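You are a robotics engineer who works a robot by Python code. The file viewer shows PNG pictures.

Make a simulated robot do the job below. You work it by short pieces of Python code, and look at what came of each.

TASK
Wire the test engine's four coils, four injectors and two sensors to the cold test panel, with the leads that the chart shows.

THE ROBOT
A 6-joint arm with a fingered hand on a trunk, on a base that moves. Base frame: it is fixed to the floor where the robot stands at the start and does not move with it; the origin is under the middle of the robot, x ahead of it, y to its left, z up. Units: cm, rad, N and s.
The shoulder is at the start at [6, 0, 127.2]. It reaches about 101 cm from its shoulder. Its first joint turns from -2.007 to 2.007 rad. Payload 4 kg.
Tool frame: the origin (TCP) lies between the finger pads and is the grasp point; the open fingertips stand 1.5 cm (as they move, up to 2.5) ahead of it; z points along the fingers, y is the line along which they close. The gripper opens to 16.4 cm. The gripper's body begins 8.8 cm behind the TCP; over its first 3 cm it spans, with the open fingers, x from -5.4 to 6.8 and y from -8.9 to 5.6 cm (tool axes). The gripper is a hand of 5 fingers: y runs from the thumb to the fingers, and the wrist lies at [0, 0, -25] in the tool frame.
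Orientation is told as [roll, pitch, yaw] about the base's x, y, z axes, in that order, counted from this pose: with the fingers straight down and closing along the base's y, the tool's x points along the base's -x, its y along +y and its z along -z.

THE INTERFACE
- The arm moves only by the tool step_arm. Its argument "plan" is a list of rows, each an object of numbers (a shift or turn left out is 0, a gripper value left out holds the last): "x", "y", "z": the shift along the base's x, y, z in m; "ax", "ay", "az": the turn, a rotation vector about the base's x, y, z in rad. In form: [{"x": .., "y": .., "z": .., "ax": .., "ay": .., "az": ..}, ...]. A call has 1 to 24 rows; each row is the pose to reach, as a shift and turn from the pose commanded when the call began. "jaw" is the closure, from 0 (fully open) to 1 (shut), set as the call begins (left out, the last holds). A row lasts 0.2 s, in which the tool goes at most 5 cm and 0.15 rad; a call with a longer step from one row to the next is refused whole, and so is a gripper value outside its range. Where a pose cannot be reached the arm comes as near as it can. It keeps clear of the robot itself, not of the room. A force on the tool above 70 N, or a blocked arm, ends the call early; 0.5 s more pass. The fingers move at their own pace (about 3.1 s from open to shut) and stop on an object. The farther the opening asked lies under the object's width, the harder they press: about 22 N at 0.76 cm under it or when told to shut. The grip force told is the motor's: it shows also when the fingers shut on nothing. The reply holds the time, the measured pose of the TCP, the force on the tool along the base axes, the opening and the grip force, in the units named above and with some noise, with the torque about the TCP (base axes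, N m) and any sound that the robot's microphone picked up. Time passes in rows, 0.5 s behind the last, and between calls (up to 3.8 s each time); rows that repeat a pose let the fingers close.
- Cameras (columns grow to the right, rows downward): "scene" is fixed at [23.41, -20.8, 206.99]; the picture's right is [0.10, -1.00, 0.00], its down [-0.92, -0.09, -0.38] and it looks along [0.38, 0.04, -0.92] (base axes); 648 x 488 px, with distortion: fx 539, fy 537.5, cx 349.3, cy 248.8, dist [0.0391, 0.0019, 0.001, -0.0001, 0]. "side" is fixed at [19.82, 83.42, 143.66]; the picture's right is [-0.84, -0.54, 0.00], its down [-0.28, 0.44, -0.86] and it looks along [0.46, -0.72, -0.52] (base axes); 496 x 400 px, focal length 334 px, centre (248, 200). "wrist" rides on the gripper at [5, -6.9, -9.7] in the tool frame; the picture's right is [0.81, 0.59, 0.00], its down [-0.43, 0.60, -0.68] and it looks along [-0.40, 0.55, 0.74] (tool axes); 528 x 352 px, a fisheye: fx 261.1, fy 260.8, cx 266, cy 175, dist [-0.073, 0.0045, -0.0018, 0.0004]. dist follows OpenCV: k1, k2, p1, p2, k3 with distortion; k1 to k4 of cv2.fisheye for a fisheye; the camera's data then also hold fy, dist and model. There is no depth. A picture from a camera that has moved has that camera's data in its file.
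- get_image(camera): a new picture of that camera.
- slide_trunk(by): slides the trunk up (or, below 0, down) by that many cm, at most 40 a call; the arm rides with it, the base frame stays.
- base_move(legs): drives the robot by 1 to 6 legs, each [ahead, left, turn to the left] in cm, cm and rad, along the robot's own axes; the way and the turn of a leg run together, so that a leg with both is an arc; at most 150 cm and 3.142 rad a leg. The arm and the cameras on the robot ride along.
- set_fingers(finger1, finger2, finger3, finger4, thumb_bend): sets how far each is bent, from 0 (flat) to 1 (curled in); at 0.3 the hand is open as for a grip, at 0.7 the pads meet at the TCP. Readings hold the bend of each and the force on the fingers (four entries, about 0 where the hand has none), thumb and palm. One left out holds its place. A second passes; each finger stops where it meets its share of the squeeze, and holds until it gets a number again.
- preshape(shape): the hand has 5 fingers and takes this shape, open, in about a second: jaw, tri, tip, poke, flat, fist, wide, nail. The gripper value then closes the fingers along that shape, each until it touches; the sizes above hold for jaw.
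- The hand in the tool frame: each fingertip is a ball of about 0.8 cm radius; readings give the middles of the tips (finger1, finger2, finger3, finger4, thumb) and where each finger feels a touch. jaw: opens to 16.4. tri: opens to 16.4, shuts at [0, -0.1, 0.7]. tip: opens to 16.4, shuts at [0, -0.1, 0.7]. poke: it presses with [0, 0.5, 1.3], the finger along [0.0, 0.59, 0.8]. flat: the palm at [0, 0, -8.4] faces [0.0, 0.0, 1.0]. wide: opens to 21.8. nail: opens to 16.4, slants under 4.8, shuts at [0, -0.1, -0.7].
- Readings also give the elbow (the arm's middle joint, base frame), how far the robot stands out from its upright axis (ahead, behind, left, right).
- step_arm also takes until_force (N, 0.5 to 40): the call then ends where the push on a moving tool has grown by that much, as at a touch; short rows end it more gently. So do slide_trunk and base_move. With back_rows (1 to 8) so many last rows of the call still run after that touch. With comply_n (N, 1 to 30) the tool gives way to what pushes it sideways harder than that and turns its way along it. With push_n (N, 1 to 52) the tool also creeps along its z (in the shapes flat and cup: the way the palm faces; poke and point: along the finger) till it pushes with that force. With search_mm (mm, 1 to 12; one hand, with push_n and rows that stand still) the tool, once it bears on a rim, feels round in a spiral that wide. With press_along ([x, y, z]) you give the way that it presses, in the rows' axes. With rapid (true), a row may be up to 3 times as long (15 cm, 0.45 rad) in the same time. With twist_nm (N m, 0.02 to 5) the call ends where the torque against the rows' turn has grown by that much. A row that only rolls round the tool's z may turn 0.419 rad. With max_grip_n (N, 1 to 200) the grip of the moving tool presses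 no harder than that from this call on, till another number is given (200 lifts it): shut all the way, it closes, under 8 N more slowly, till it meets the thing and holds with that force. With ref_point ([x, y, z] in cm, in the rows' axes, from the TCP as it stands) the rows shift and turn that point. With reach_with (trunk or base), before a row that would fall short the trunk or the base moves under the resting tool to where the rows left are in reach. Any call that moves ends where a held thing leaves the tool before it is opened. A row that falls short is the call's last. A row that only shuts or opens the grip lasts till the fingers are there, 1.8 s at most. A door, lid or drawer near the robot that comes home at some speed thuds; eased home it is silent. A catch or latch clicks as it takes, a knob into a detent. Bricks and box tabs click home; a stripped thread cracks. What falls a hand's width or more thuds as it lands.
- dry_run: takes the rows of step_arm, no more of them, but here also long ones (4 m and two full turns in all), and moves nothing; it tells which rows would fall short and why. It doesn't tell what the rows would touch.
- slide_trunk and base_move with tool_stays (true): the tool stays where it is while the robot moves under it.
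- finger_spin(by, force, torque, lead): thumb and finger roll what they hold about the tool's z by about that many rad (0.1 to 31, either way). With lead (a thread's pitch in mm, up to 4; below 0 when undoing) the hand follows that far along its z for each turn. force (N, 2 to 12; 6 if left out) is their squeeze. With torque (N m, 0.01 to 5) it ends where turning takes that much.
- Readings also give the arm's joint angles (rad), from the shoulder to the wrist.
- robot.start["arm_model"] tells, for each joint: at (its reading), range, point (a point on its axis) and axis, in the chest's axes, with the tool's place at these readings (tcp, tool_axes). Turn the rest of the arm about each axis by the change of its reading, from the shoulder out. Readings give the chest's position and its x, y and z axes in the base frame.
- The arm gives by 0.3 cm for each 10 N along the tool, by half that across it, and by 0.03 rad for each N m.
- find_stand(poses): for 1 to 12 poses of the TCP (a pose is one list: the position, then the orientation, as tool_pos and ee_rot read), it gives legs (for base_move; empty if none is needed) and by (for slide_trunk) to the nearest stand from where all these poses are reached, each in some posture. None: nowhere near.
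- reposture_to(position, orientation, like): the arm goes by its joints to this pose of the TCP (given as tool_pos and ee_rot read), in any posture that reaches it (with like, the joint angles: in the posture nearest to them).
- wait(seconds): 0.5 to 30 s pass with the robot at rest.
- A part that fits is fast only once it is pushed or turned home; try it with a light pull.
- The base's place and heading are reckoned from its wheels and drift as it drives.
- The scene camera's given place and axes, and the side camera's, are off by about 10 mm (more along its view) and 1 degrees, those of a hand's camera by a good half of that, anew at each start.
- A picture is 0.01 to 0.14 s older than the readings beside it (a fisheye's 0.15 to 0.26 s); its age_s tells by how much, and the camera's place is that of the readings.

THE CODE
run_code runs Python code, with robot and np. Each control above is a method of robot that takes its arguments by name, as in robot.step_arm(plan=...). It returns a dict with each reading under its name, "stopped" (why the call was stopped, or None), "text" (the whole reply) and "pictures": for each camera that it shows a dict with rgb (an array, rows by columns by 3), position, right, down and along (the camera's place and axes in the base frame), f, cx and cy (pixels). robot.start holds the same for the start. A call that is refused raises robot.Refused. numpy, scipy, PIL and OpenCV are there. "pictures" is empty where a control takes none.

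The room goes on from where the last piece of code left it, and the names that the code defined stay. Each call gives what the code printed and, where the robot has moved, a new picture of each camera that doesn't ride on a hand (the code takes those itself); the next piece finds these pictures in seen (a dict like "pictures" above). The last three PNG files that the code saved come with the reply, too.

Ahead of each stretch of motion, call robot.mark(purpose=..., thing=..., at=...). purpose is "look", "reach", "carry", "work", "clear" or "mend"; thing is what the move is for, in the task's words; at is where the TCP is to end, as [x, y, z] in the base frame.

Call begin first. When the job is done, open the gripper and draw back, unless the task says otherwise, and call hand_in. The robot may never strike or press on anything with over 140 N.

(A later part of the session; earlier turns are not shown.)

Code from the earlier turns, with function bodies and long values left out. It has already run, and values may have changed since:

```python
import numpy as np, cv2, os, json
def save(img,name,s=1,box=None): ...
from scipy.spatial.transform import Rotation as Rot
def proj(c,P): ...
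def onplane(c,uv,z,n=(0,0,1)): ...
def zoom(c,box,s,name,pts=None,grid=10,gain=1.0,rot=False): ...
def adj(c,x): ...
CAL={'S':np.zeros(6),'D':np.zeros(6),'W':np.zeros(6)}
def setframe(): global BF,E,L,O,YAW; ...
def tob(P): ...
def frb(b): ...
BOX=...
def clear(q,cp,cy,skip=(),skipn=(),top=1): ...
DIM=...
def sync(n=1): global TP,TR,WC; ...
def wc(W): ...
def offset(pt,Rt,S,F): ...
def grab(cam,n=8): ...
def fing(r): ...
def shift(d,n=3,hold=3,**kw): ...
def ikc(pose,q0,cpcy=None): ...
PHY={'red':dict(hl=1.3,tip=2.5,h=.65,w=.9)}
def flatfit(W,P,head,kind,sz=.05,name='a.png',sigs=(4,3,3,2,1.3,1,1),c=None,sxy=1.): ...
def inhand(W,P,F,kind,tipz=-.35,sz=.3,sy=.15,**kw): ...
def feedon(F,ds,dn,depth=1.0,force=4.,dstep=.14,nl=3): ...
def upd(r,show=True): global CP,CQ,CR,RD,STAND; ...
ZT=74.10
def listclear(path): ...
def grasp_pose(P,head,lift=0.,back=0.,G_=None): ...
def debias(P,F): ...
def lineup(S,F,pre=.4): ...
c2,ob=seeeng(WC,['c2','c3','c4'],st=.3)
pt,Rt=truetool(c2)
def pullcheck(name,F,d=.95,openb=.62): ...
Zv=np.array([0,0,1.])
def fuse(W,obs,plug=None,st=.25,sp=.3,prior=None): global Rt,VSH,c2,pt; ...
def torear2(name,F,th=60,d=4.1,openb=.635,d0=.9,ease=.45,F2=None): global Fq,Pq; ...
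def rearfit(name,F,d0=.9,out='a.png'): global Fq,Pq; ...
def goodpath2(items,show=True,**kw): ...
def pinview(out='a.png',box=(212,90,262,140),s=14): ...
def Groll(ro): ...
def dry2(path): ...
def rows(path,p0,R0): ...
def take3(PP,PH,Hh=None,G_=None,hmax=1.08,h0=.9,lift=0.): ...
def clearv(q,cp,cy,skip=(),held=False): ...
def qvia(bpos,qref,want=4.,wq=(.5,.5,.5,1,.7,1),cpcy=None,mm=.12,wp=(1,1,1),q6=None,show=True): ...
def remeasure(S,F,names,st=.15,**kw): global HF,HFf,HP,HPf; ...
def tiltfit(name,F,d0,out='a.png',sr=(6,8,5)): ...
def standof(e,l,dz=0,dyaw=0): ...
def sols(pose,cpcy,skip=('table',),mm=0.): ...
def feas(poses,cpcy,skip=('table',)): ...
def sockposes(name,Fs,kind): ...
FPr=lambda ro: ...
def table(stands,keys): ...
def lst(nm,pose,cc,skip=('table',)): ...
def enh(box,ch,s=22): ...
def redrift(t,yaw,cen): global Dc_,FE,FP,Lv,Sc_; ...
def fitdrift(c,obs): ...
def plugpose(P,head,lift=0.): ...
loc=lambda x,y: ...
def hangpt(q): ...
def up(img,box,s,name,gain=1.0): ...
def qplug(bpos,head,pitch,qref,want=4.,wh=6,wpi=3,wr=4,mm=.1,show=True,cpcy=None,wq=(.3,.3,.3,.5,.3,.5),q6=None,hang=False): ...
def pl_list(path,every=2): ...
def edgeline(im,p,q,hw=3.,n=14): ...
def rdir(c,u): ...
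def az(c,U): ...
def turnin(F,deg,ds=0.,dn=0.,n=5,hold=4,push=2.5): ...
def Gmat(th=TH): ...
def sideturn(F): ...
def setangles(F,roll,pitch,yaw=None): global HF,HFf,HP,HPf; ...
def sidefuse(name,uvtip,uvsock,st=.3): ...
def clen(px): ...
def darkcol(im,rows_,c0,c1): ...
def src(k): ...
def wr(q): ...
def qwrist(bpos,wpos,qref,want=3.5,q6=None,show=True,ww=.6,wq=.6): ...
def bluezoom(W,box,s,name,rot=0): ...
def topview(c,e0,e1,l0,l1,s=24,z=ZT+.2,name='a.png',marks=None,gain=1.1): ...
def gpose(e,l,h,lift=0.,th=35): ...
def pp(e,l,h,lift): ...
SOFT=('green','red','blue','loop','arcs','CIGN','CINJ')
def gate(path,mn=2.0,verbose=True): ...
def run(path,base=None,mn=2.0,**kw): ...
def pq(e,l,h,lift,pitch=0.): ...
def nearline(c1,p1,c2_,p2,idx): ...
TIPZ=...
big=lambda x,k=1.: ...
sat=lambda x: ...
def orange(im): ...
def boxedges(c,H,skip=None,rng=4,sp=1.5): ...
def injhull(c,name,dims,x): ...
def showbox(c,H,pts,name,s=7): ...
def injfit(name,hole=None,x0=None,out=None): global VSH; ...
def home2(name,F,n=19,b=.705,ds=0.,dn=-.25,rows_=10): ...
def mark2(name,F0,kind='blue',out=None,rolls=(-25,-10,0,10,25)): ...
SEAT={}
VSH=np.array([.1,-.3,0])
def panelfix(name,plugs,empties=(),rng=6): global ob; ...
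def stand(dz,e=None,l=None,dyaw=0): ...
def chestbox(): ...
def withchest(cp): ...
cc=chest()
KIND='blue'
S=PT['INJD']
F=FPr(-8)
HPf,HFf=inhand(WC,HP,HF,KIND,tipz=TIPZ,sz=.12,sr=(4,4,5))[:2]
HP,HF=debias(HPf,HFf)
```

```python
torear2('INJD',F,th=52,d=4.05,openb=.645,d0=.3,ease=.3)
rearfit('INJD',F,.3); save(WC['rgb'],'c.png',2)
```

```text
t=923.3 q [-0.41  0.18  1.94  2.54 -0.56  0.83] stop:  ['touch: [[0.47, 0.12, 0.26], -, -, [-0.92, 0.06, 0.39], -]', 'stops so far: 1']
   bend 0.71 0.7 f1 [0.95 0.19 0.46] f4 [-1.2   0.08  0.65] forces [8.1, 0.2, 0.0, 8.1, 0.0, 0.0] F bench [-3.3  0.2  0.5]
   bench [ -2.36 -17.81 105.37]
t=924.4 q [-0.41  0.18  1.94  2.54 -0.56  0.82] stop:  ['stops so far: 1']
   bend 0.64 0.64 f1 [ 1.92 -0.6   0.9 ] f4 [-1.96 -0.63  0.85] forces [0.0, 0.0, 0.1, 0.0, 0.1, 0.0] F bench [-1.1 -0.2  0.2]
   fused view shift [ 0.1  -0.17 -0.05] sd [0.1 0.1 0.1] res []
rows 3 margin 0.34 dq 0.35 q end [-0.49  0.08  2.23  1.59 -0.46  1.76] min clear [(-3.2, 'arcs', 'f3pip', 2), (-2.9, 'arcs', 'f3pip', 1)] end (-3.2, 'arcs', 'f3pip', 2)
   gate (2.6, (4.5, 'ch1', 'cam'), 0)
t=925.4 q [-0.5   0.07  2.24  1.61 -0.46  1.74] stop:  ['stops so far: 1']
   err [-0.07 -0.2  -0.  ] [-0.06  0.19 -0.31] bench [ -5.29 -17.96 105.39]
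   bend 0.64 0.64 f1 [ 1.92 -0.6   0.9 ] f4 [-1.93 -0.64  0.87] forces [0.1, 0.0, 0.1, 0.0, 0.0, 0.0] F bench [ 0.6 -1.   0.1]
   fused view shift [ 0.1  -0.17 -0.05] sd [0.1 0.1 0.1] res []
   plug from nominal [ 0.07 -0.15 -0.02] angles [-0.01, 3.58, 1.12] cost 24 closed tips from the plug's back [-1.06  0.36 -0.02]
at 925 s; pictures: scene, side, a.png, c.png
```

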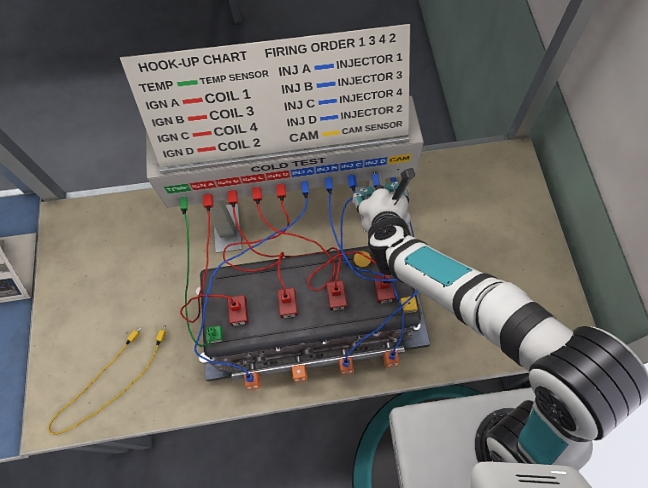

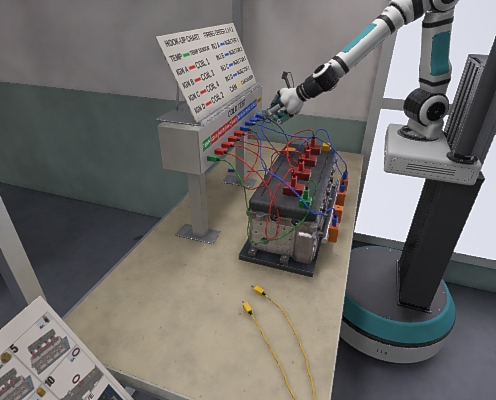

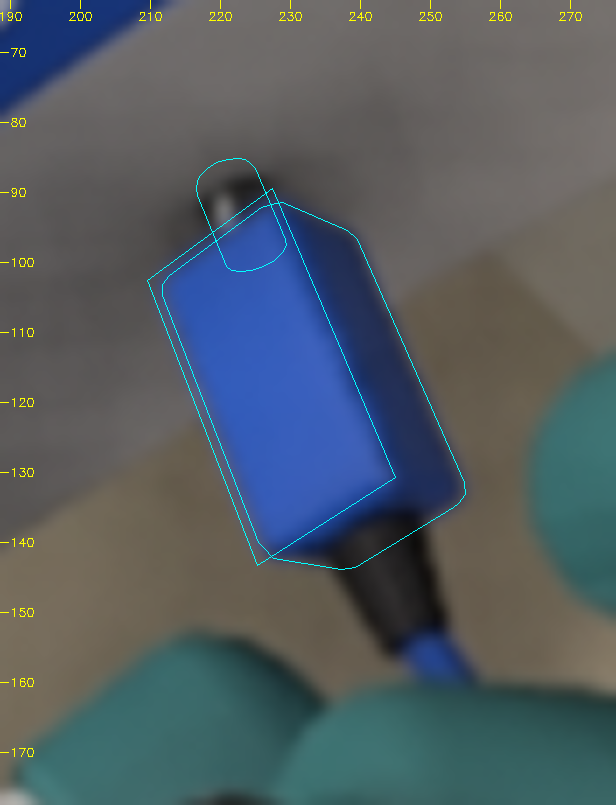

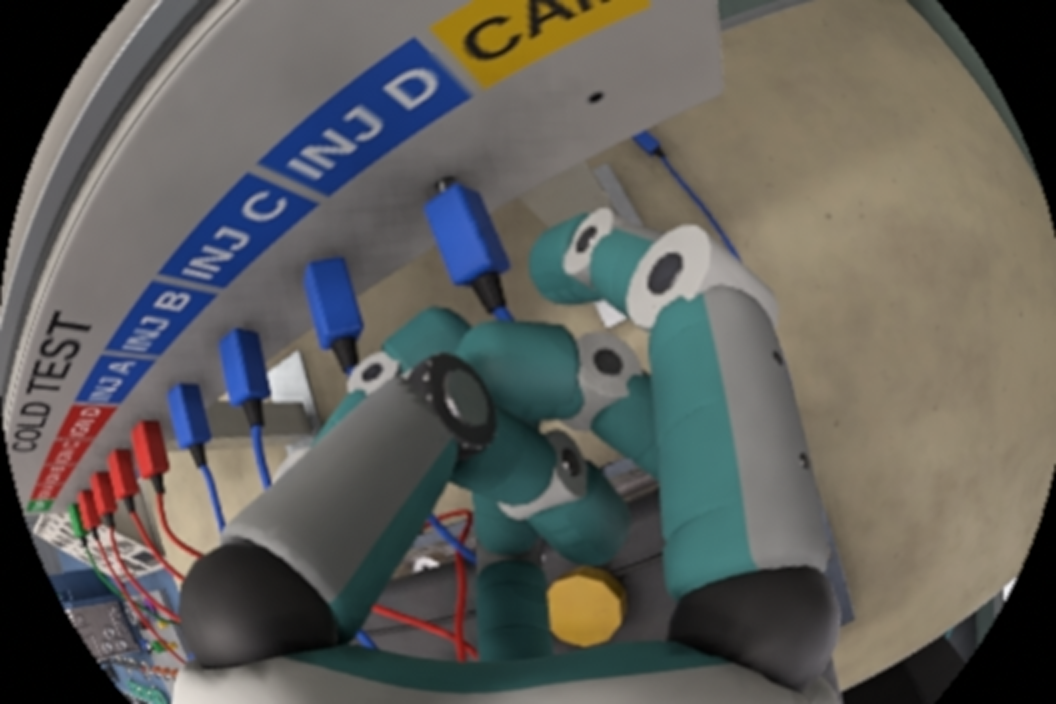

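```python
ok=home2('INJD',F,n=19,ds=-.2,dn=-.55,rows_=11); print(ok); save(WC['rgb'],'c.png',2)
```

```text
t=926.7 q [-0.5   0.07  2.23  1.61 -0.46  1.74] stop:  ['touch: [-, -, -, [-0.11, -0.2, 1.1], -]', 'stops so far: 1']
   bend 0.69 0.7 f1 [ 0.8  -0.33  1.01] f4 [-0.68 -0.19  1.01] forces [0.0, 0.0, 0.0, 1.2, 0.1, 0.0] F bench [0.2 0.  0.3]
t=929.4 q [-0.48  0.1   2.18  1.67 -0.45  1.67] stop:  ['touch: [[0.52, -0.54, 1.31], -, -, [-0.43, -0.25, 1.27], -]', 'heard: snap', 'stops so far: 1']
   bend 0.69 0.71 f1 [ 0.82 -0.17  1.13] f4 [-0.68  0.06  0.85] forces [5.8, 0.0, 0.0, 15.0, 0.1, 0.0] F bench [-12.1   1.4   1.7]
   moved [ 1.34 -0.16 -0.7 ] end force [-18.    0.4  -2.7]
True
at 929 s; pictures: scene, side, c.png
```

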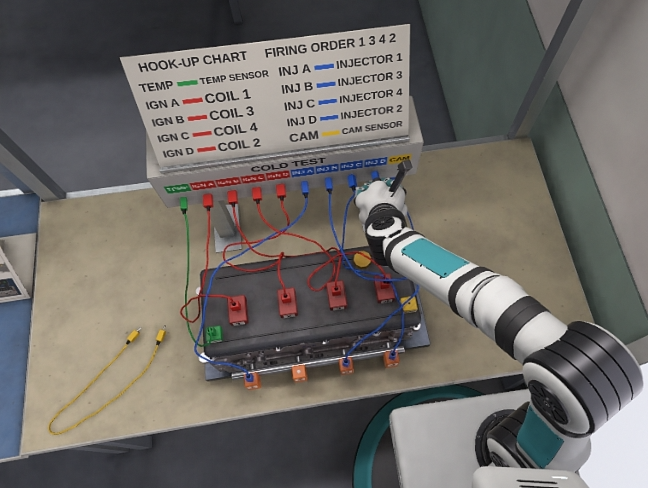

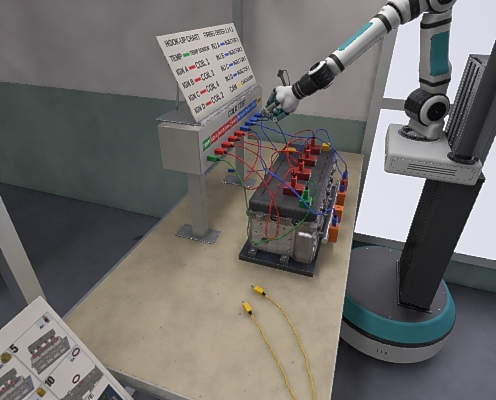

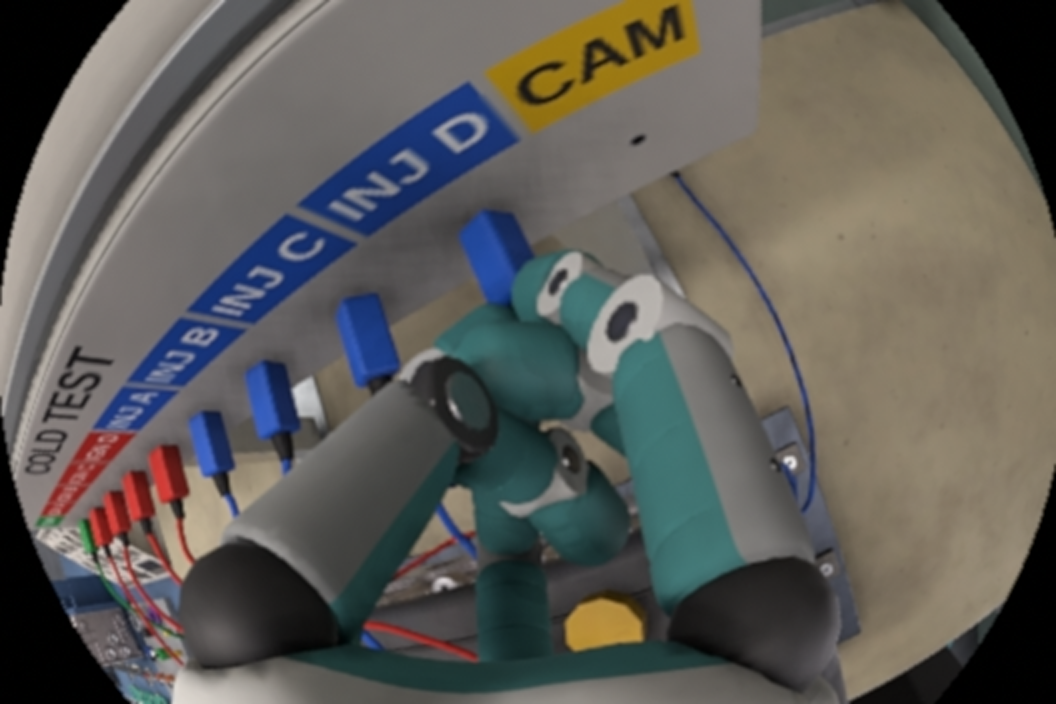

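```python
Wp=pullcheck('INJD',F,d=1.3,openb=.63); sync(8); rearfit('INJD',F,.9); save(WC['rgb'],'c.png',2)
```

```text
t=930.8 q [-0.49  0.08  2.2   1.65 -0.46  1.7 ] stop: stopped in row 5: the held thing left the tool; the commanded pose is now t ['touch: [-, -, -, [-0.21, 0.07, 1.05], -]', 'stops so far: 1']
   bend 0.69 0.7 f1 [ 0.86 -0.24  0.94] f4 [-0.67 -0.17  1.07] forces [0.1, 0.0, 0.0, 1.2, 0.0, 0.0] F bench [-0.8  0.2  0.4]
   bench [ -4.53 -17.47 106.02]
   pull -0.8 N
t=932.1 q [-0.49  0.08  2.2   1.65 -0.46  1.7 ] stop:  ['stops so far: 1']
   bend 0.63 0.64 f1 [ 2.13 -0.68  0.98] f4 [-1.97 -0.65  0.98] forces [0.0, 0.1, 0.1, 0.1, 0.0, 0.1] F bench [-0.1 -0.4  0.3]
   fused view shift [ 0.1  -0.17 -0.05] sd [0.1 0.1 0.1] res []
   plug from nominal [-0.21 -0.21 -0.1 ] angles [-12.69, 0.22, -0.9] cost 22 closed tips from the plug's back [-0.66  0.02 -0.52]
at 932 s; pictures: scene, side, a.png, c.png
```

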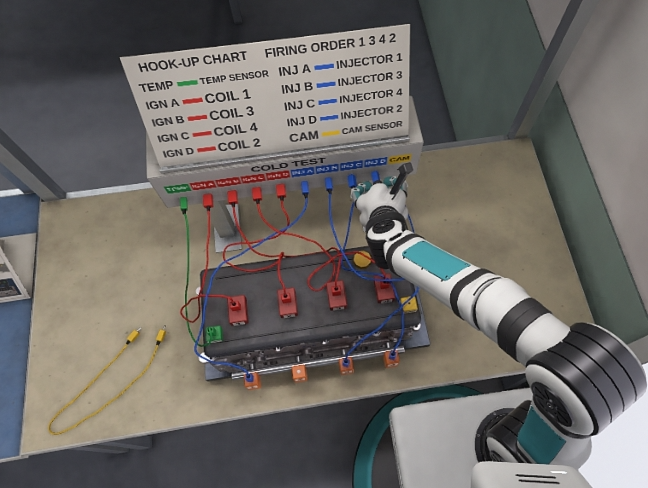

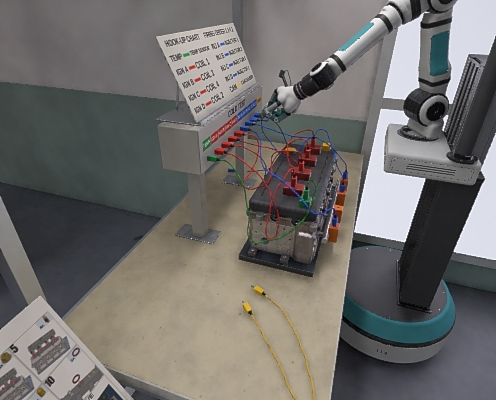

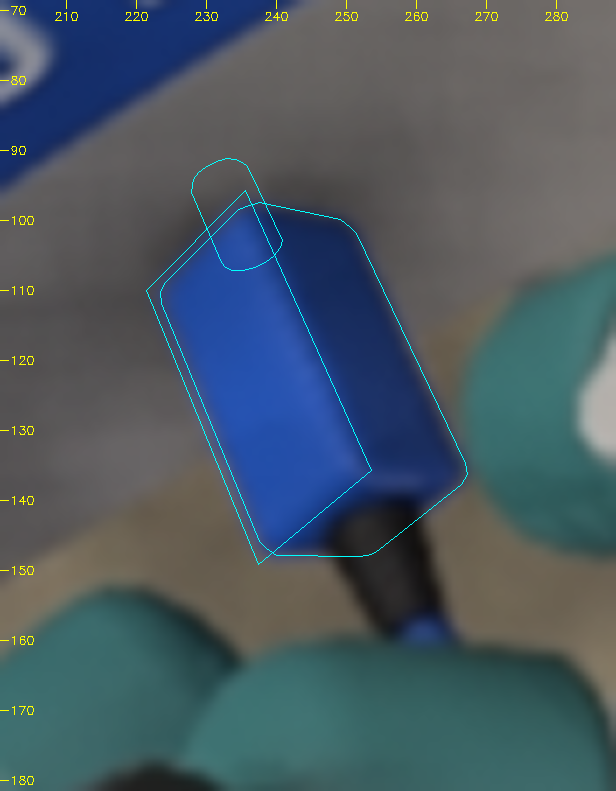

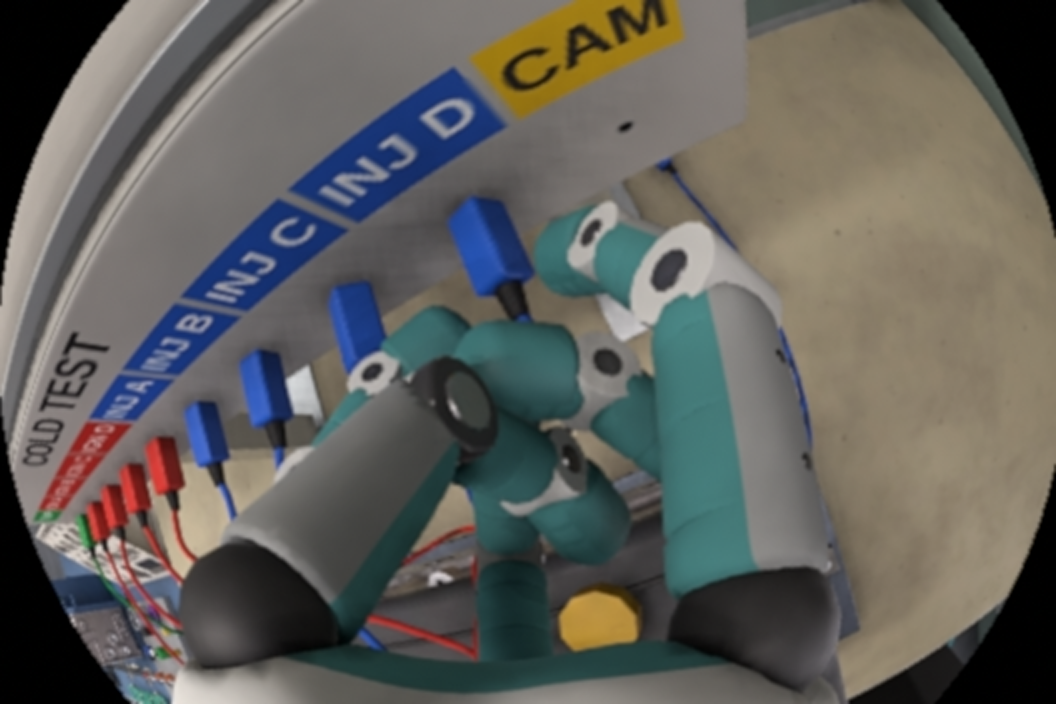

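```python
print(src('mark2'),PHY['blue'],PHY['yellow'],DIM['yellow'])
SEAT['INJD']=FPr(-21)
panelfix(None,['INJC'],['CAM']); 
mark2('INJD',SEAT['INJD'],rolls=(0,)); mark2('INJC',SEAT['INJC'],rolls=(0,))
c=wc(WC); print([tob(onplane(c,np.array(u,float),ZT+.5)).round(1) for u in ((330,80),(336,85),(350,103),(368,123))])
S_=grab('scene',4); Sc_=adj(S_,CAL['S']); zoom(S_,(340,150,460,300),7,'b.png')
```

```text
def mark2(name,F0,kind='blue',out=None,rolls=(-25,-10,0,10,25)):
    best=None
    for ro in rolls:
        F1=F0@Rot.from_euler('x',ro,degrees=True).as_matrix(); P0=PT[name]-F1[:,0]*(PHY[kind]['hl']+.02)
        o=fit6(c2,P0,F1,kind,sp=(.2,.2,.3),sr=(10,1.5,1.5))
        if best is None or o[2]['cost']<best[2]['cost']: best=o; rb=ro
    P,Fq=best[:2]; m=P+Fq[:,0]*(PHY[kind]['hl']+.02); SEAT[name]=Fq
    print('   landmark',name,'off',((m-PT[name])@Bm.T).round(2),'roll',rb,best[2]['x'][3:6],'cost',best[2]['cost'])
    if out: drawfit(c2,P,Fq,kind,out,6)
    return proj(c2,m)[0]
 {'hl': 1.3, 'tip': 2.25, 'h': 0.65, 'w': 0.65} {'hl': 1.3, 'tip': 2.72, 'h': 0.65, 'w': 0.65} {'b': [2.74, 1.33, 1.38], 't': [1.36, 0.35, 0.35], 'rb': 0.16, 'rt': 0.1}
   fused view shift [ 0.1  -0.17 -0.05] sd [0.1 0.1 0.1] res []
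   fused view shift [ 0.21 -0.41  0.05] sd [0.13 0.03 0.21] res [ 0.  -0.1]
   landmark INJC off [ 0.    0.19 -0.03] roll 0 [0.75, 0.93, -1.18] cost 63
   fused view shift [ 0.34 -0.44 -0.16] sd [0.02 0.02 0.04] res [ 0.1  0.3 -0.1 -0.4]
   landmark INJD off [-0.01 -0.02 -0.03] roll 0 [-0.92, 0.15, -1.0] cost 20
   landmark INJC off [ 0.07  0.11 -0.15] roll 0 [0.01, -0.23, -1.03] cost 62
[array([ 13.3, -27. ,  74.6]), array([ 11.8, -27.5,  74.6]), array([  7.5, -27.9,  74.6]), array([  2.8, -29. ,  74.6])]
at 932 s; pictures: b.png
```

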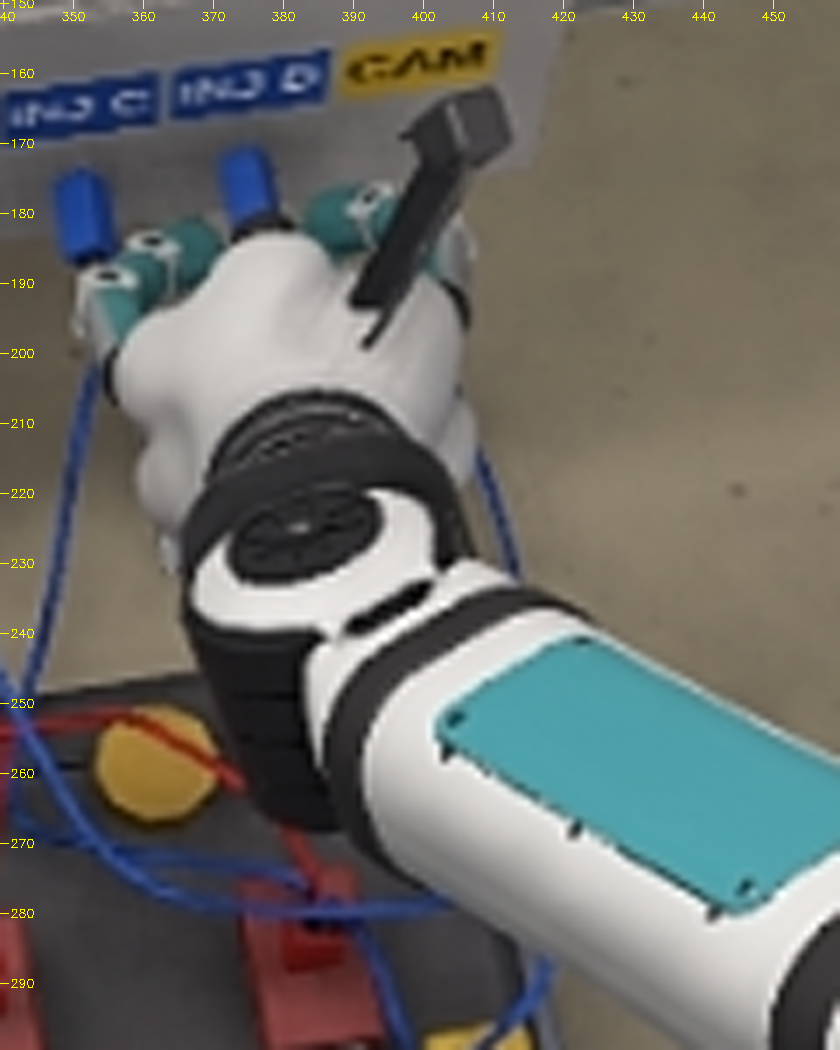

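```python
D_=grab('side',10); Dc_=adj(D_,CAL['D'])
zoom(D_,(210,140,270,200),14,'b.png',gain=1.3)
print(proj(Dc_,frb([14.5,-26.6,74.75])),proj(Dc_,frb([11.8,-27.5,74.5])),proj(Dc_,frb([7.5,-27.9,74.4])))
zoom(WC,(300,55,380,125),11,'c.png',gain=1.4)
```

```text
[[228.65 170.65]] [[234.89 171.23]] [[244.05 172.53]]
at 932 s; pictures: b.png, c.png
```

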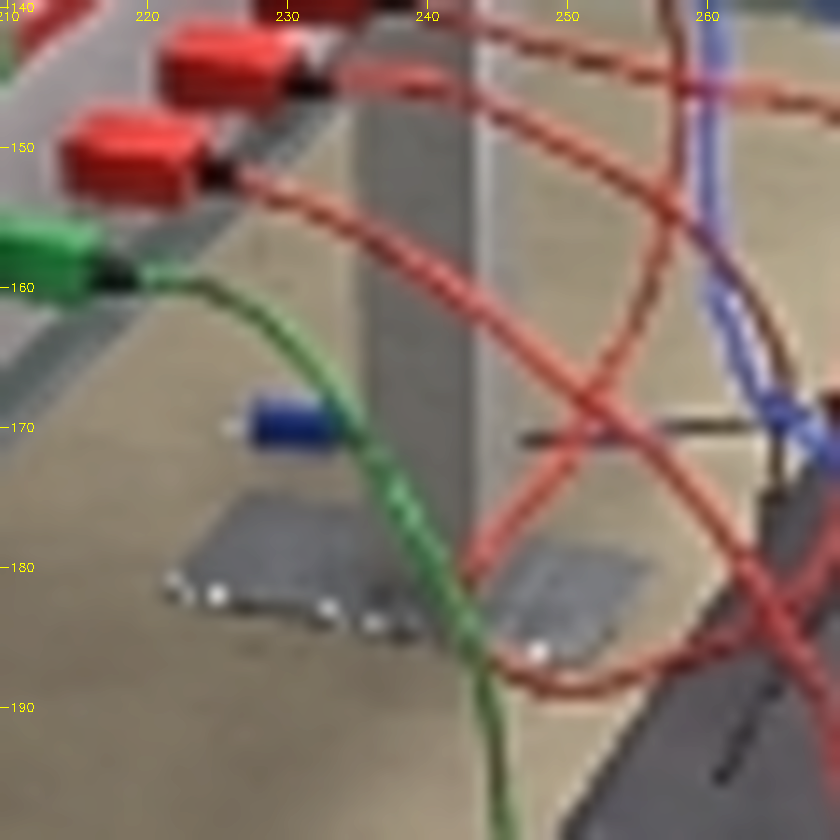

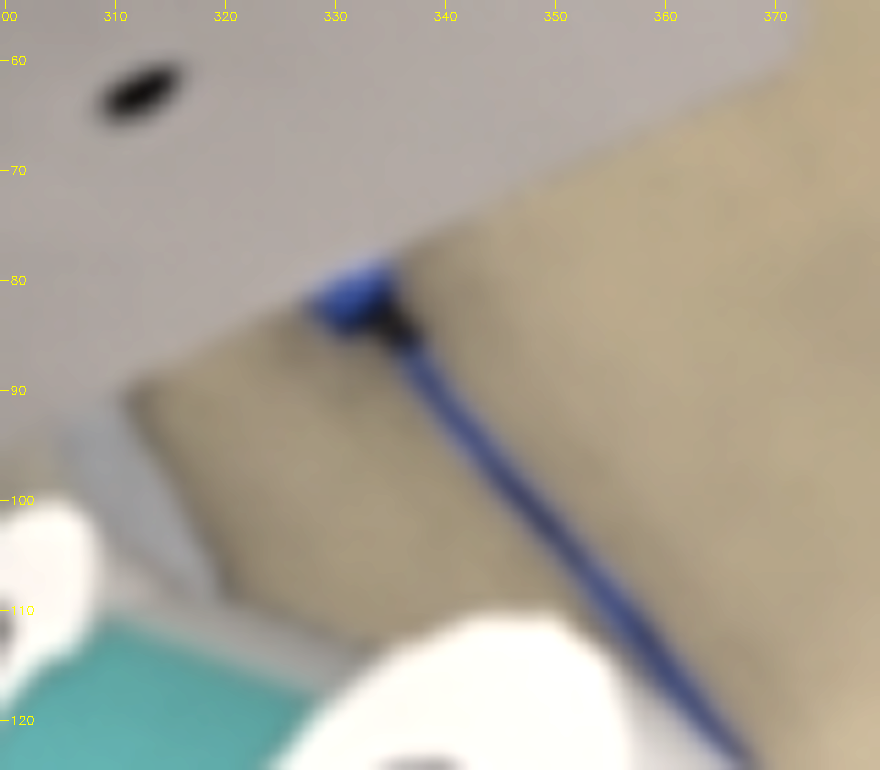

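```python
c=c2
print([tob(onplane(c,np.array(u,float),z)).round(1) for u,z in (((333.5,83.5),ZT+.65),((336.3,86.5),ZT+.6),((350,103),ZT+.4),((366,123),ZT+.4))])
print([tob(onplane(Dc_,np.array(u,float),ZT+.65)).round(1) for u in ((225.5,170),(227.3,170),(233.5,170))])
sk=('table',)+tuple(k for k in BOX if k.startswith(SOFT))
def Gr(th,ro): return Gmat(np.radians(th))@Rot.from_euler('x',ro,degrees=True).as_matrix()
for h in (10,20,30,40):
  for th in (25,35,45):
    for ro in (0,8,-8):
        g=grasp_pose(frb([14,-27,ZT+.65]),YAW+h,0,G_=Gr(th,ro))
        ss=sols(g,cc,sk,-.05)
        if ss:
            m,q,cl=max(ss,key=lambda s:s[0]); print(h,th,ro,'m %.2f'%m,q.round(2),clear(q,*cc,skip=sk,top=3),'wrist',wr(q))
```

```text
[array([ 12.5, -27.6,  74.8]), array([ 11.8, -27.8,  74.7]), array([  7.8, -28.4,  74.5]), array([  3.3, -29.1,  74.5])]
[array([ 16.1, -26.7,  74.8]), array([ 15.3, -27. ,  74.8]), array([ 12.7, -28. ,  74.8])]
10 25 0 m 0.07 [-0.09  1.01  1.39  0.13  0.31  2.93] [(-2.2, 'panel', 'fore'), (0.4, 'postR', 'kn'), (5.6, 'PINJD', 'wrist')] wrist [  2.5 -29.   98.3]
10 25 8 m 0.11 [-0.14  1.01  1.4  -0.36  0.31 -2.9 ] [(-2.7, 'panel', 'fore'), (-0.9, 'postR', 'kn'), (3.4, 'PINJD', 'fore')] wrist [  1.9 -25.8  98.1]
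10 25 -8 m 0.43 [-0.04  1.02  1.37  0.53  0.38  2.57] [(-0.1, 'panel', 'wrist'), (1.8, 'postR', 'kn'), (8.8, 'PINJD', 'wrist')] wrist [  3.  -32.2  98.1]
10 35 0 m 1.03 [-0.08  0.98  1.54  1.26  0.06  1.8 ] [(0.4, 'panel', 'wrist'), (0.6, 'postR', 'kn'), (6.5, 'elugs', 'wrist')] wrist [ -1.4 -29.7  96. ]
10 35 8 m 1.02 [-0.13  0.98  1.55  1.57 -0.08  1.45] [(-0.6, 'postR', 'kn'), (0.4, 'panel', 'wrist'), (4.5, 'PINJD', 'fore')] wrist [ -1.9 -26.8  95.7]
10 35 -8 m 1.05 [-0.03  0.99  1.52  1.39  0.2   1.71] [(1.6, 'postR', 'f4pp'), (2.2, 'panel', 'wrist'), (8.2, 'elugs', 'wrist')] wrist [ -0.8 -32.6  95.7]
10 45 0 m 0.06 [-0.08  0.98  1.64 -0.29 -0.28 -2.94] [(0.7, 'postR', 'f4pp'), (2.9, 'elugs', 'wrist'), (4.1, 'engine', 'wrist')] wrist [ -4.7 -30.3  93. ]
10 45 8 m 0.18 [-0.12  0.98  1.65  0.19 -0.29  2.82] [(-0.2, 'postR', 'kn'), (2.1, 'elugs', 'wrist'), (2.8, 'engine', 'wrist')] wrist [ -5.2 -27.8  92.8]
10 45 -8 m 0.53 [-0.03  0.99  1.63 -0.7  -0.32 -2.48] [(1.3, 'postR', 'f4pip'), (4.6, 'elugs', 'wrist'), (6.0, 'engine', 'wrist')] wrist [ -4.3 -32.8  92.8]
20 25 0 m 0.48 [-0.06  1.02  1.37  0.37  0.36  2.52] [(-1.1, 'panel', 'wrist'), (1.1, 'postR', 'kn'), (7.5, 'PINJD', 'wrist')] wrist [  3.  -31.   98.3]
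20 25 8 m 0.09 [-0.11  1.    1.41 -0.06  0.27  2.91] [(-2.5, 'panel', 'fore'), (-0.1, 'postR', 'kn'), (4.8, 'PINJD', 'wrist')] wrist [  1.9 -28.   98.1]
20 25 -8 m 0.69 [-0.01  1.05  1.32  0.61  0.48  2.32] [(1.3, 'panel', 'wrist'), (2.2, 'postR', 'f4pip'), (9.8, 'ch1', 'fore')] wrist [  4.1 -34.1  98.1]
20 35 0 m 1.05 [-0.04  0.99  1.51  1.29  0.19  1.59] [(1.3, 'postR', 'f4pip'), (1.8, 'panel', 'wrist'), (8.4, 'elugs', 'wrist')] wrist [ -0.6 -32.3  96. ]
20 35 8 m 1.02 [-0.09  0.98  1.55  1.67  0.05  1.16] [(0.5, 'postR', 'f4pp'), (0.8, 'panel', 'wrist'), (5.8, 'elugs', 'wrist')] wrist [ -1.6 -29.6  95.8]
20 35 -8 m 1.08 [0.01 1.01 1.47 1.24 0.34 1.69] [(1.9, 'postR', 'f4pip'), (4.0, 'panel', 'wrist'), (10.8, 'elugs', 'wrist')] wrist [  0.4 -35.1  95.7]
20 45 0 m 0.56 [-0.02  1.    1.61  2.3   0.33  0.56] [(1.2, 'postR', 'f4pip'), (5.4, 'elugs', 'wrist'), (6.1, 'panel', 'fore')] wrist [ -3.9 -33.5  93. ]
20 45 8 m 0.12 [-0.06  0.99  1.64  2.74  0.3   0.08] [(0.7, 'postR', 'f4pip'), (3.3, 'elugs', 'wrist'), (4.6, 'engine', 'wrist')] wrist [ -4.7 -31.1  92.8]
20 45 -8 m 0.87 [0.02 1.02 1.58 1.99 0.4  0.93] [(1.8, 'postR', 'f4pip'), (7.3, 'panel', 'fore'), (7.9, 'elugs', 'wrist')] wrist [ -3.  -35.9  92.8]
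30 25 0 m 0.79 [-0.03  1.04  1.33  0.51  0.44  2.21] [(0.2, 'panel', 'wrist'), (1.6, 'postR', 'f4pip'), (9.1, 'ch1', 'fore')] wrist [  3.9 -32.9  98.3]
30 25 8 m 0.59 [-0.07  1.01  1.4   0.26  0.29  2.41] [(-1.2, 'panel', 'wrist'), (0.8, 'postR', 'f4pp'), (6.5, 'PINJD', 'wrist')] wrist [  2.2 -30.   98.1]
30 25 -8 m 0.82 [0.02 1.08 1.25 0.63 0.59 2.13] [(2.3, 'postR', 'f4pip'), (2.8, 'panel', 'wrist'), (10.4, 'ch1', 'fore')] wrist [  5.5 -35.7  98.1]
30 35 0 m 1.09 [0.   1.01 1.46 1.19 0.32 1.52] [(1.7, 'postR', 'f4pip'), (3.5, 'panel', 'wrist'), (10.9, 'elugs', 'wrist')] wrist [  0.5 -34.8  96. ]
30 35 8 m 1.04 [-0.04  0.99  1.52  1.42  0.18  1.24] [(1.1, 'postR', 'f4pip'), (2.0, 'panel', 'wrist'), (7.9, 'elugs', 'wrist')] wrist [ -1.  -32.3  95.8]
30 35 -8 m 0.94 [0.04 1.05 1.39 1.11 0.48 1.65] [(2.3, 'postR', 'f4pip'), (5.7, 'panel', 'wrist'), (13.2, 'ch1', 'fore')] wrist [  2.  -37.3  95.7]
30 45 0 m 0.98 [0.03 1.02 1.55 1.88 0.41 0.81] [(1.9, 'postR', 'f4pip'), (7.4, 'panel', 'fore'), (8.9, 'elugs', 'wrist')] wrist [ -2.5 -36.5  93. ]
30 45 8 m 0.64 [-0.    1.    1.6   2.23  0.35  0.41] [(1.4, 'postR', 'f4pip'), (6.2, 'elugs', 'wrist'), (6.6, 'panel', 'fore')] wrist [ -3.7 -34.3  92.8]
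30 45 -8 m 0.91 [0.07 1.05 1.49 1.66 0.51 1.1 ] [(2.5, 'postR', 'f4pip'), (8.4, 'panel', 'fore'), (11.6, 'elugs', 'wrist')] wrist [ -1.2 -38.7  92.8]
40 25 0 m 0.88 [-0.    1.07  1.27  0.57  0.53  1.98] [(1.6, 'panel', 'wrist'), (2.0, 'postR', 'f4pip'), (9.7, 'ch1', 'fore')] wrist [  5.  -34.5  98.3]
40 25 8 m 0.98 [-0.04  1.02  1.37  0.48  0.36  2.02] [(-0.3, 'panel', 'wrist'), (1.4, 'postR', 'f4pip'), (8.5, 'PINJD', 'wrist')] wrist [  2.9 -32.   98.1]
40 25 -8 m 0.70 [0.04 1.13 1.16 0.62 0.71 1.98] [(2.6, 'postR', 'f4pip'), (4.0, 'panel', 'wrist'), (10.9, 'ch1', 'fore')] wrist [  7.1 -37.   98.1]
40 35 0 m 0.95 [0.04 1.05 1.39 1.08 0.46 1.46] [(2.3, 'postR', 'f4pip'), (5.3, 'panel', 'wrist'), (12.9, 'ch1', 'fore')] wrist [  2.1 -37.   96. ]
40 35 8 m 1.09 [0.   1.01 1.48 1.26 0.31 1.22] [(1.8, 'postR', 'f4pip'), (3.7, 'panel', 'wrist'), (10.5, 'elugs', 'wrist')] wrist [  0.2 -34.8  95.8]
40 35 -8 m 0.80 [0.07 1.1  1.29 0.99 0.62 1.61] [(2.9, 'postR', 'f4pip'), (7.1, 'panel', 'fore'), (13.6, 'ch1', 'fore')] wrist [  3.9 -39.3  95.8]
40 45 0 m 0.89 [0.08 1.06 1.47 1.57 0.53 0.95] [(2.8, 'postR', 'f4pip'), (8.6, 'panel', 'fore'), (12.5, 'elugs', 'wrist')] wrist [ -0.6 -39.2  93. ]
40 45 8 m 0.97 [0.05 1.03 1.54 1.83 0.44 0.63] [(2.3, 'postR', 'f4pip'), (7.9, 'panel', 'fore'), (9.7, 'elugs', 'wrist')] wrist [ -2.2 -37.3  92.8]
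40 45 -8 m 0.78 [0.11 1.1  1.39 1.4  0.63 1.2 ] [(3.2, 'postR', 'f4pip'), (9.6, 'panel', 'fore'), (14.3, 'elugs', 'fore')] wrist [  1.1 -41.1  92.8]
at 932 s; pictures: none, as the robot has not moved
```

```python
PP=frb([13.9,-27.3,ZT+.65]); PH=YAW+12; GG=Gr(40,-5)
q1=ikc((TP-F[:,0]*2+Zv*3.,TR),CQ)
qG=ikc(grasp_pose(PP,PH+13,3.2,2.5,GG),[0,1.0,1.55,1.6,.33,1.2]); print(qG,clear(qG,*cc,top=3))
v1=qvia([-10,-27,109],[-.22,-.05,2.3,1.6,-.15,1.6],wq=(.5,.5,.5,1.5,.7,1.5))
v2=qvia([-7,-35,98],[.1,.2,2.15,1.55,.25,1.45],wq=(.5,.5,.5,1.5,.7,1.5),q6=.15)
v3=qvia([1,-33,84],[.06,.65,1.85,1.6,.33,1.25],wq=(.5,.5,.5,1.5,.7,1.5),q6=.2)
path=goodpath2([q1,v1,v2,v3,qG]); listclear(path); gate(path)
```

```text
[0.05 0.91 1.63 1.59 0.37 1.2 ] [(3.1, 'table', 'f1tip'), (3.2, 'postR', 'f4pip'), (5.9, 'panel', 'wrist')]
   via [ -9.9 -27.  109. ] [-0.34 -0.19  2.43  1.61 -0.38  1.6 ] (4.8, 'arcs', 'f4pip') plug dir [0.95 0.04 0.31] from i1 54
   via [ -7. -35.  98.] [0.13 0.1  2.33 1.55 0.26 1.45] (7.9, 'panel', 'f4dip') plug dir [0.99 0.12 0.12] from i1 59
   via [  1. -33.  84.] [0.11 0.61 1.99 1.6  0.33 1.25] (8.1, 'postR', 'f4dip') plug dir [0.96 0.3  0.01] from i1 61
rows 16 margin 0.12 dq 0.19 q end [0.05 0.91 1.63 1.59 0.37 1.2 ] min clear [(-1.6, 'arcs', 'f3pip', 0), (0.7, 'arcs', 'f3pip', 1)] end (3.0, 'postR', 'f4pip', 15)
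   way [[-6, -17, 108], [-8, -19, 110], [-9, -22, 110], [-10, -26, 109], [-9, -29, 108], [-8, -32, 105], [-8, -34, 102], [-7, -35, 98], [-6, -34, 95], [-4, -34, 91], [-2, -34, 88], [0, -33, 85], [3, -32, 82], [6, -31, 80], [9, -30, 79], [10, -29, 79]] min|j6| 0.091 dry True
0 [ -6. -17. 108.] [-0.51  0.03  2.21  1.76 -0.48  1.59] [(-1.6, 'arcs', 'f3pip'), (1.3, 'PINJC', 'f4tip')]
2 [ -9. -22. 110.] [-0.44 -0.15  2.36  1.7  -0.45  1.58] [(1.4, 'arcs', 'f3pip'), (3.7, 'PINJD', 'f4tip')]
4 [ -9. -29. 108.] [-0.23 -0.17  2.43  1.59 -0.27  1.58] [(6.3, 'arcs', 'f4pip'), (7.1, 'panel', 'f4tip')]
6 [ -8. -34. 102.] [ 0.04 -0.02  2.38  1.55  0.1   1.52] [(7.0, 'panel', 'f4tip'), (10.6, 'CINJD', 'f4pip')]
8 [ -6. -34.  95.] [0.13 0.21 2.28 1.56 0.28 1.4 ] [(8.0, 'panel', 'f4pip'), (8.1, 'elugs', 'f3pip')]
10 [ -2. -34.  88.] [0.12 0.46 2.12 1.59 0.31 1.3 ] [(7.6, 'elugs', 'f3pp'), (7.9, 'panel', 'kn')]
12 [  3. -32.  82.] [0.1  0.68 1.92 1.6  0.34 1.24] [(6.8, 'table', 'f1tip'), (7.0, 'postR', 'f4dip')]
14 [  9. -30.  79.] [0.06 0.87 1.69 1.59 0.37 1.21] [(3.6, 'table', 'f1tip'), (3.7, 'postR', 'f4pip')]
   gate (2.7, (4.7, 'postR', 'kn'), 15)
at 932 s; pictures: scene, side
```

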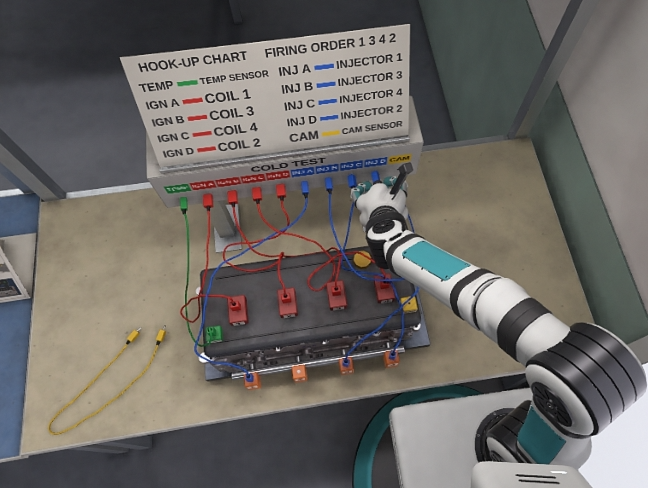

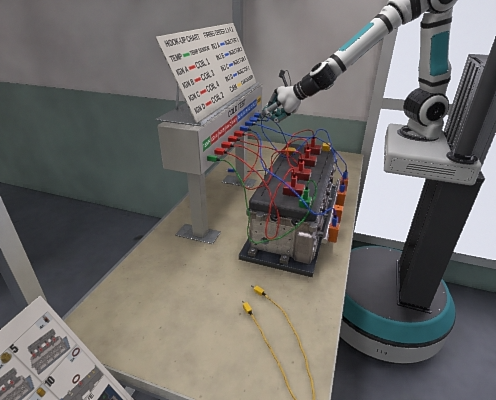

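```python
v1=qvia([-10,-28,109.5],[-.22,-.05,2.3,1.6,-.15,1.6],wq=(.5,.5,.5,1.5,.7,1.5))
v2=qvia([-7,-37.5,98],[.1,.2,2.15,1.55,.25,1.45],wq=(.5,.5,.5,1.5,.7,1.5),q6=.15)
v3=qvia([2,-34.5,85],[.06,.65,1.85,1.6,.33,1.25],wq=(.5,.5,.5,1.5,.7,1.5),q6=.2)
path=goodpath2([q1,v1,v2,v3,qG])
robot.mark(purpose='reach',thing='last blue lead, plug for injector 2',at=[float(x) for x in grasp_pose(PP,PH+13,0,0,GG)[0]])
r=run(path); fing(r); sync(6)
PP,PH=flatfit(WC,PP,PH,'blue'); save(WC['rgb'],'c.png',2)
```

```text
via [ -9.9 -28.  109.4] [-0.34 -0.19  2.43  1.61 -0.45  1.6 ] (5.6, 'arcs', 'f4pip') plug dir [0.95 0.01 0.33] from i1 55
   via [ -7.  -37.5  98. ] [0.17 0.1  2.33 1.55 0.25 1.45] (9.2, 'panel', 'f4dip') plug dir [0.99 0.07 0.12] from i1 61
   via [  2.  -34.5  85. ] [0.13 0.6  1.97 1.6  0.33 1.25] (8.5, 'panel', 'lobe') plug dir [0.96 0.27 0.03] from i1 63
rows 15 margin 0.12 dq 0.22 q end [0.05 0.91 1.63 1.59 0.37 1.2 ] min clear [(-1.4, 'arcs', 'f3pip', 0), (0.8, 'arcs', 'f3pip', 1)] end (3.0, 'postR', 'f4pip', 14)
   way [[-6, -17, 108], [-8, -20, 110], [-9, -24, 110], [-10, -28, 109], [-9, -31, 108], [-8, -34, 105], [-7, -37, 101], [-7, -37, 97], [-5, -37, 94], [-2, -36, 90], [0, -35, 87], [3, -34, 84], [6, -32, 81], [9, -30, 79], [10, -29, 79]] min|j6| 0.106 dry True
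   gate (2.7, (4.7, 'postR', 'kn'), 14)
t=934.8 q [ 0.02 -0.04  2.39  1.43  0.    1.66] stop:  ["out of reach, approached as far as the arm can: row 7 (row 7: the arm can't take that pose from this posture; short by 1.8 cm and 0.07 rad)", 'stops so far: 1']
   err [-15.91 -11.12  24.07] [ -3.86  -8.33 -25.18] bench [ -7.6  -35.99 102.66]
   bend 0.63 0.63 f1 [ 2.13 -0.68  0.98] f4 [-2.12 -0.6   1.  ] forces [0.1, 0.1, 0.0, 0.0, 0.1, 0.0] F bench [-0.   0.3  0.3]
flat: bench [ 13.86 -27.41  74.75] head 29.2 (bench 15.6) moved [-0.01 -0.12 -0.    3.56] sd [0.05 0.04 0.05 1.14] cost 11
at 935 s; pictures: scene, side, a.png, c.png
```

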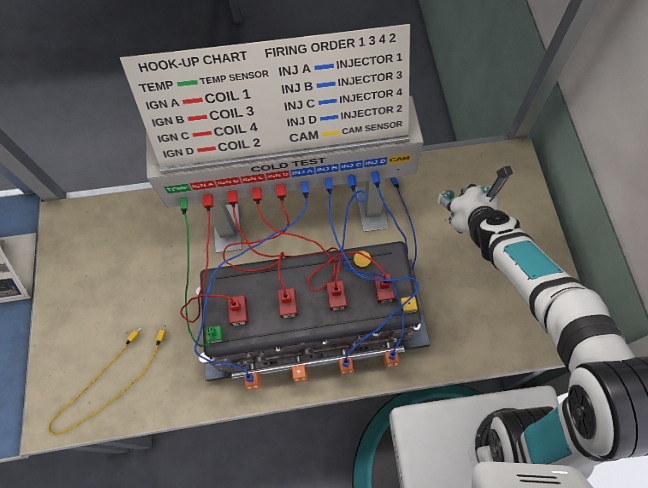

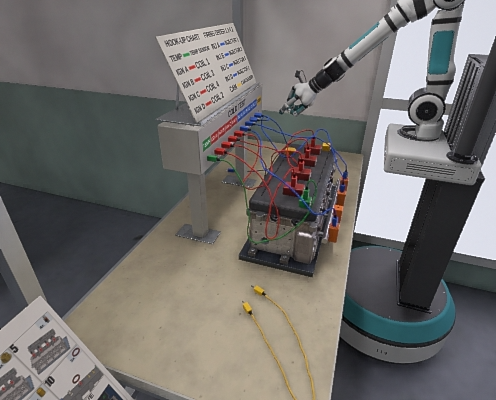

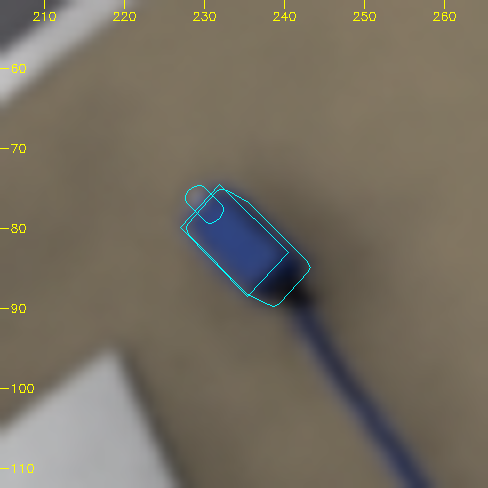

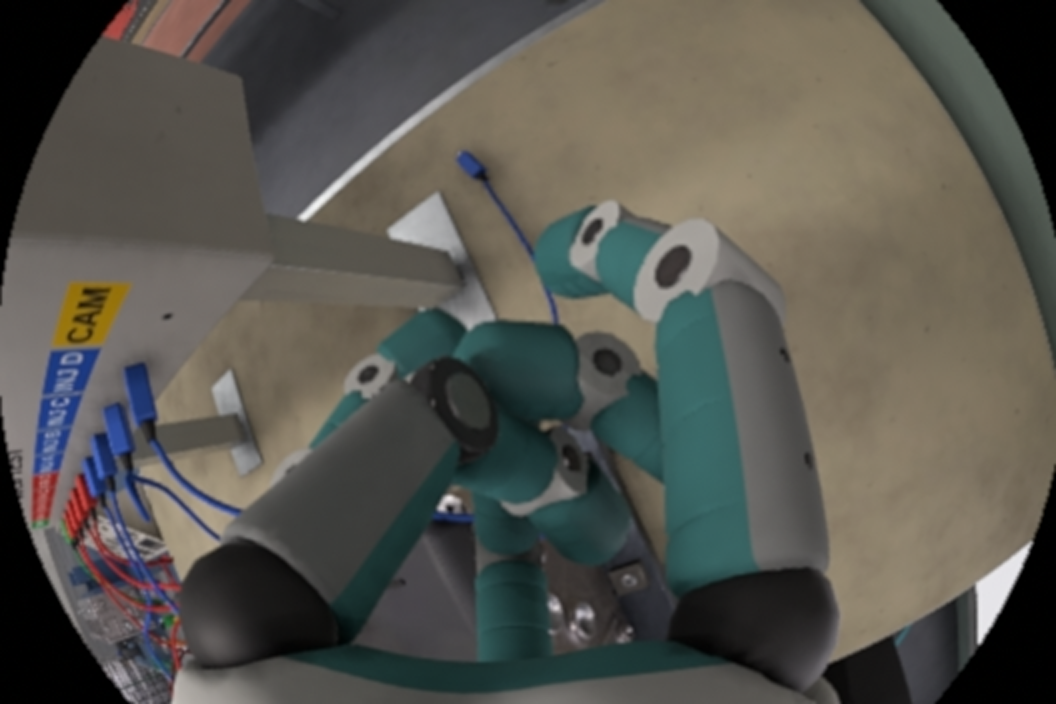

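```python
qG=ikc(grasp_pose(PP,PH+11,3.2,2.5,GG),qG); print(qG,clear(qG,*cc,top=3))
va=np.array([.1,.1,2.33,1.47,.2,1.55])
path=goodpath2([va,v3,qG]); listclear(path)
r=run(path); fing(r); sync(6)
PP,PH=flatfit(WC,PP,PH,'blue'); save(WC['rgb'],'c.png',2)
```

```text
[0.06 0.91 1.62 1.54 0.39 1.23] [(3.2, 'table', 'f1tip'), (3.3, 'postR', 'f4pip'), (6.2, 'panel', 'wrist')]
rows 10 margin 0.20 dq 0.12 q end [0.06 0.91 1.62 1.54 0.39 1.23] min clear [(3.2, 'table', 'f1tip', 9), (3.8, 'table', 'f1tip', 8)] end (3.2, 'table', 'f1tip', 9)
   way [[-8, -36, 101], [-7, -35, 98], [-5, -35, 94], [-3, -35, 91], [-1, -35, 88], [2, -35, 85], [4, -34, 83], [7, -32, 81], [9, -30, 79], [10, -29, 79]] min|j6| 0.083 dry True
0 [ -8. -36. 101.] [0.06 0.   2.37 1.38 0.08 1.68] [(7.9, 'panel', 'f4tip'), (11.3, 'engine', 'f3pip')]
2 [ -5. -35.  94.] [0.12 0.23 2.25 1.49 0.25 1.47] [(7.6, 'panel', 'f4pip'), (8.2, 'elugs', 'f3pip')]
4 [ -1. -35.  88.] [0.13 0.47 2.08 1.57 0.3  1.31] [(8.0, 'panel', 'kn'), (9.0, 'elugs', 'f3pp')]
6 [  4. -34.  83.] [0.13 0.69 1.89 1.59 0.35 1.25] [(7.3, 'table', 'f1tip'), (8.2, 'postR', 'f4pip')]
8 [  9. -30.  79.] [0.07 0.87 1.67 1.55 0.39 1.23] [(3.8, 'table', 'f1tip'), (4.4, 'postR', 'f4pip')]
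   gate (3.0, (5.0, 'postR', 'kn'), 9)
t=937.3 q [0.06 0.91 1.62 1.54 0.4  1.22] stop:  ['stops so far: 1']
   err [ 0.18  0.07 -0.17] [0.02 0.13 0.29] bench [ 10.68 -29.12  78.43]
   bend 0.63 0.63 f1 [ 2.13 -0.68  0.98] f4 [-2.12 -0.6   1.  ] forces [0.1, 0.1, 0.1, 0.0, 0.0, 0.1] F bench [-0.8  0.4  0.1]
flat: bench [ 14.06 -27.3   74.76] head 27.3 (bench 13.6) moved [ 0.17  0.15  0.01 -1.98] sd [0.01 0.03 0.04 0.38] cost 20
at 937 s; pictures: scene, side, a.png, c.png
```

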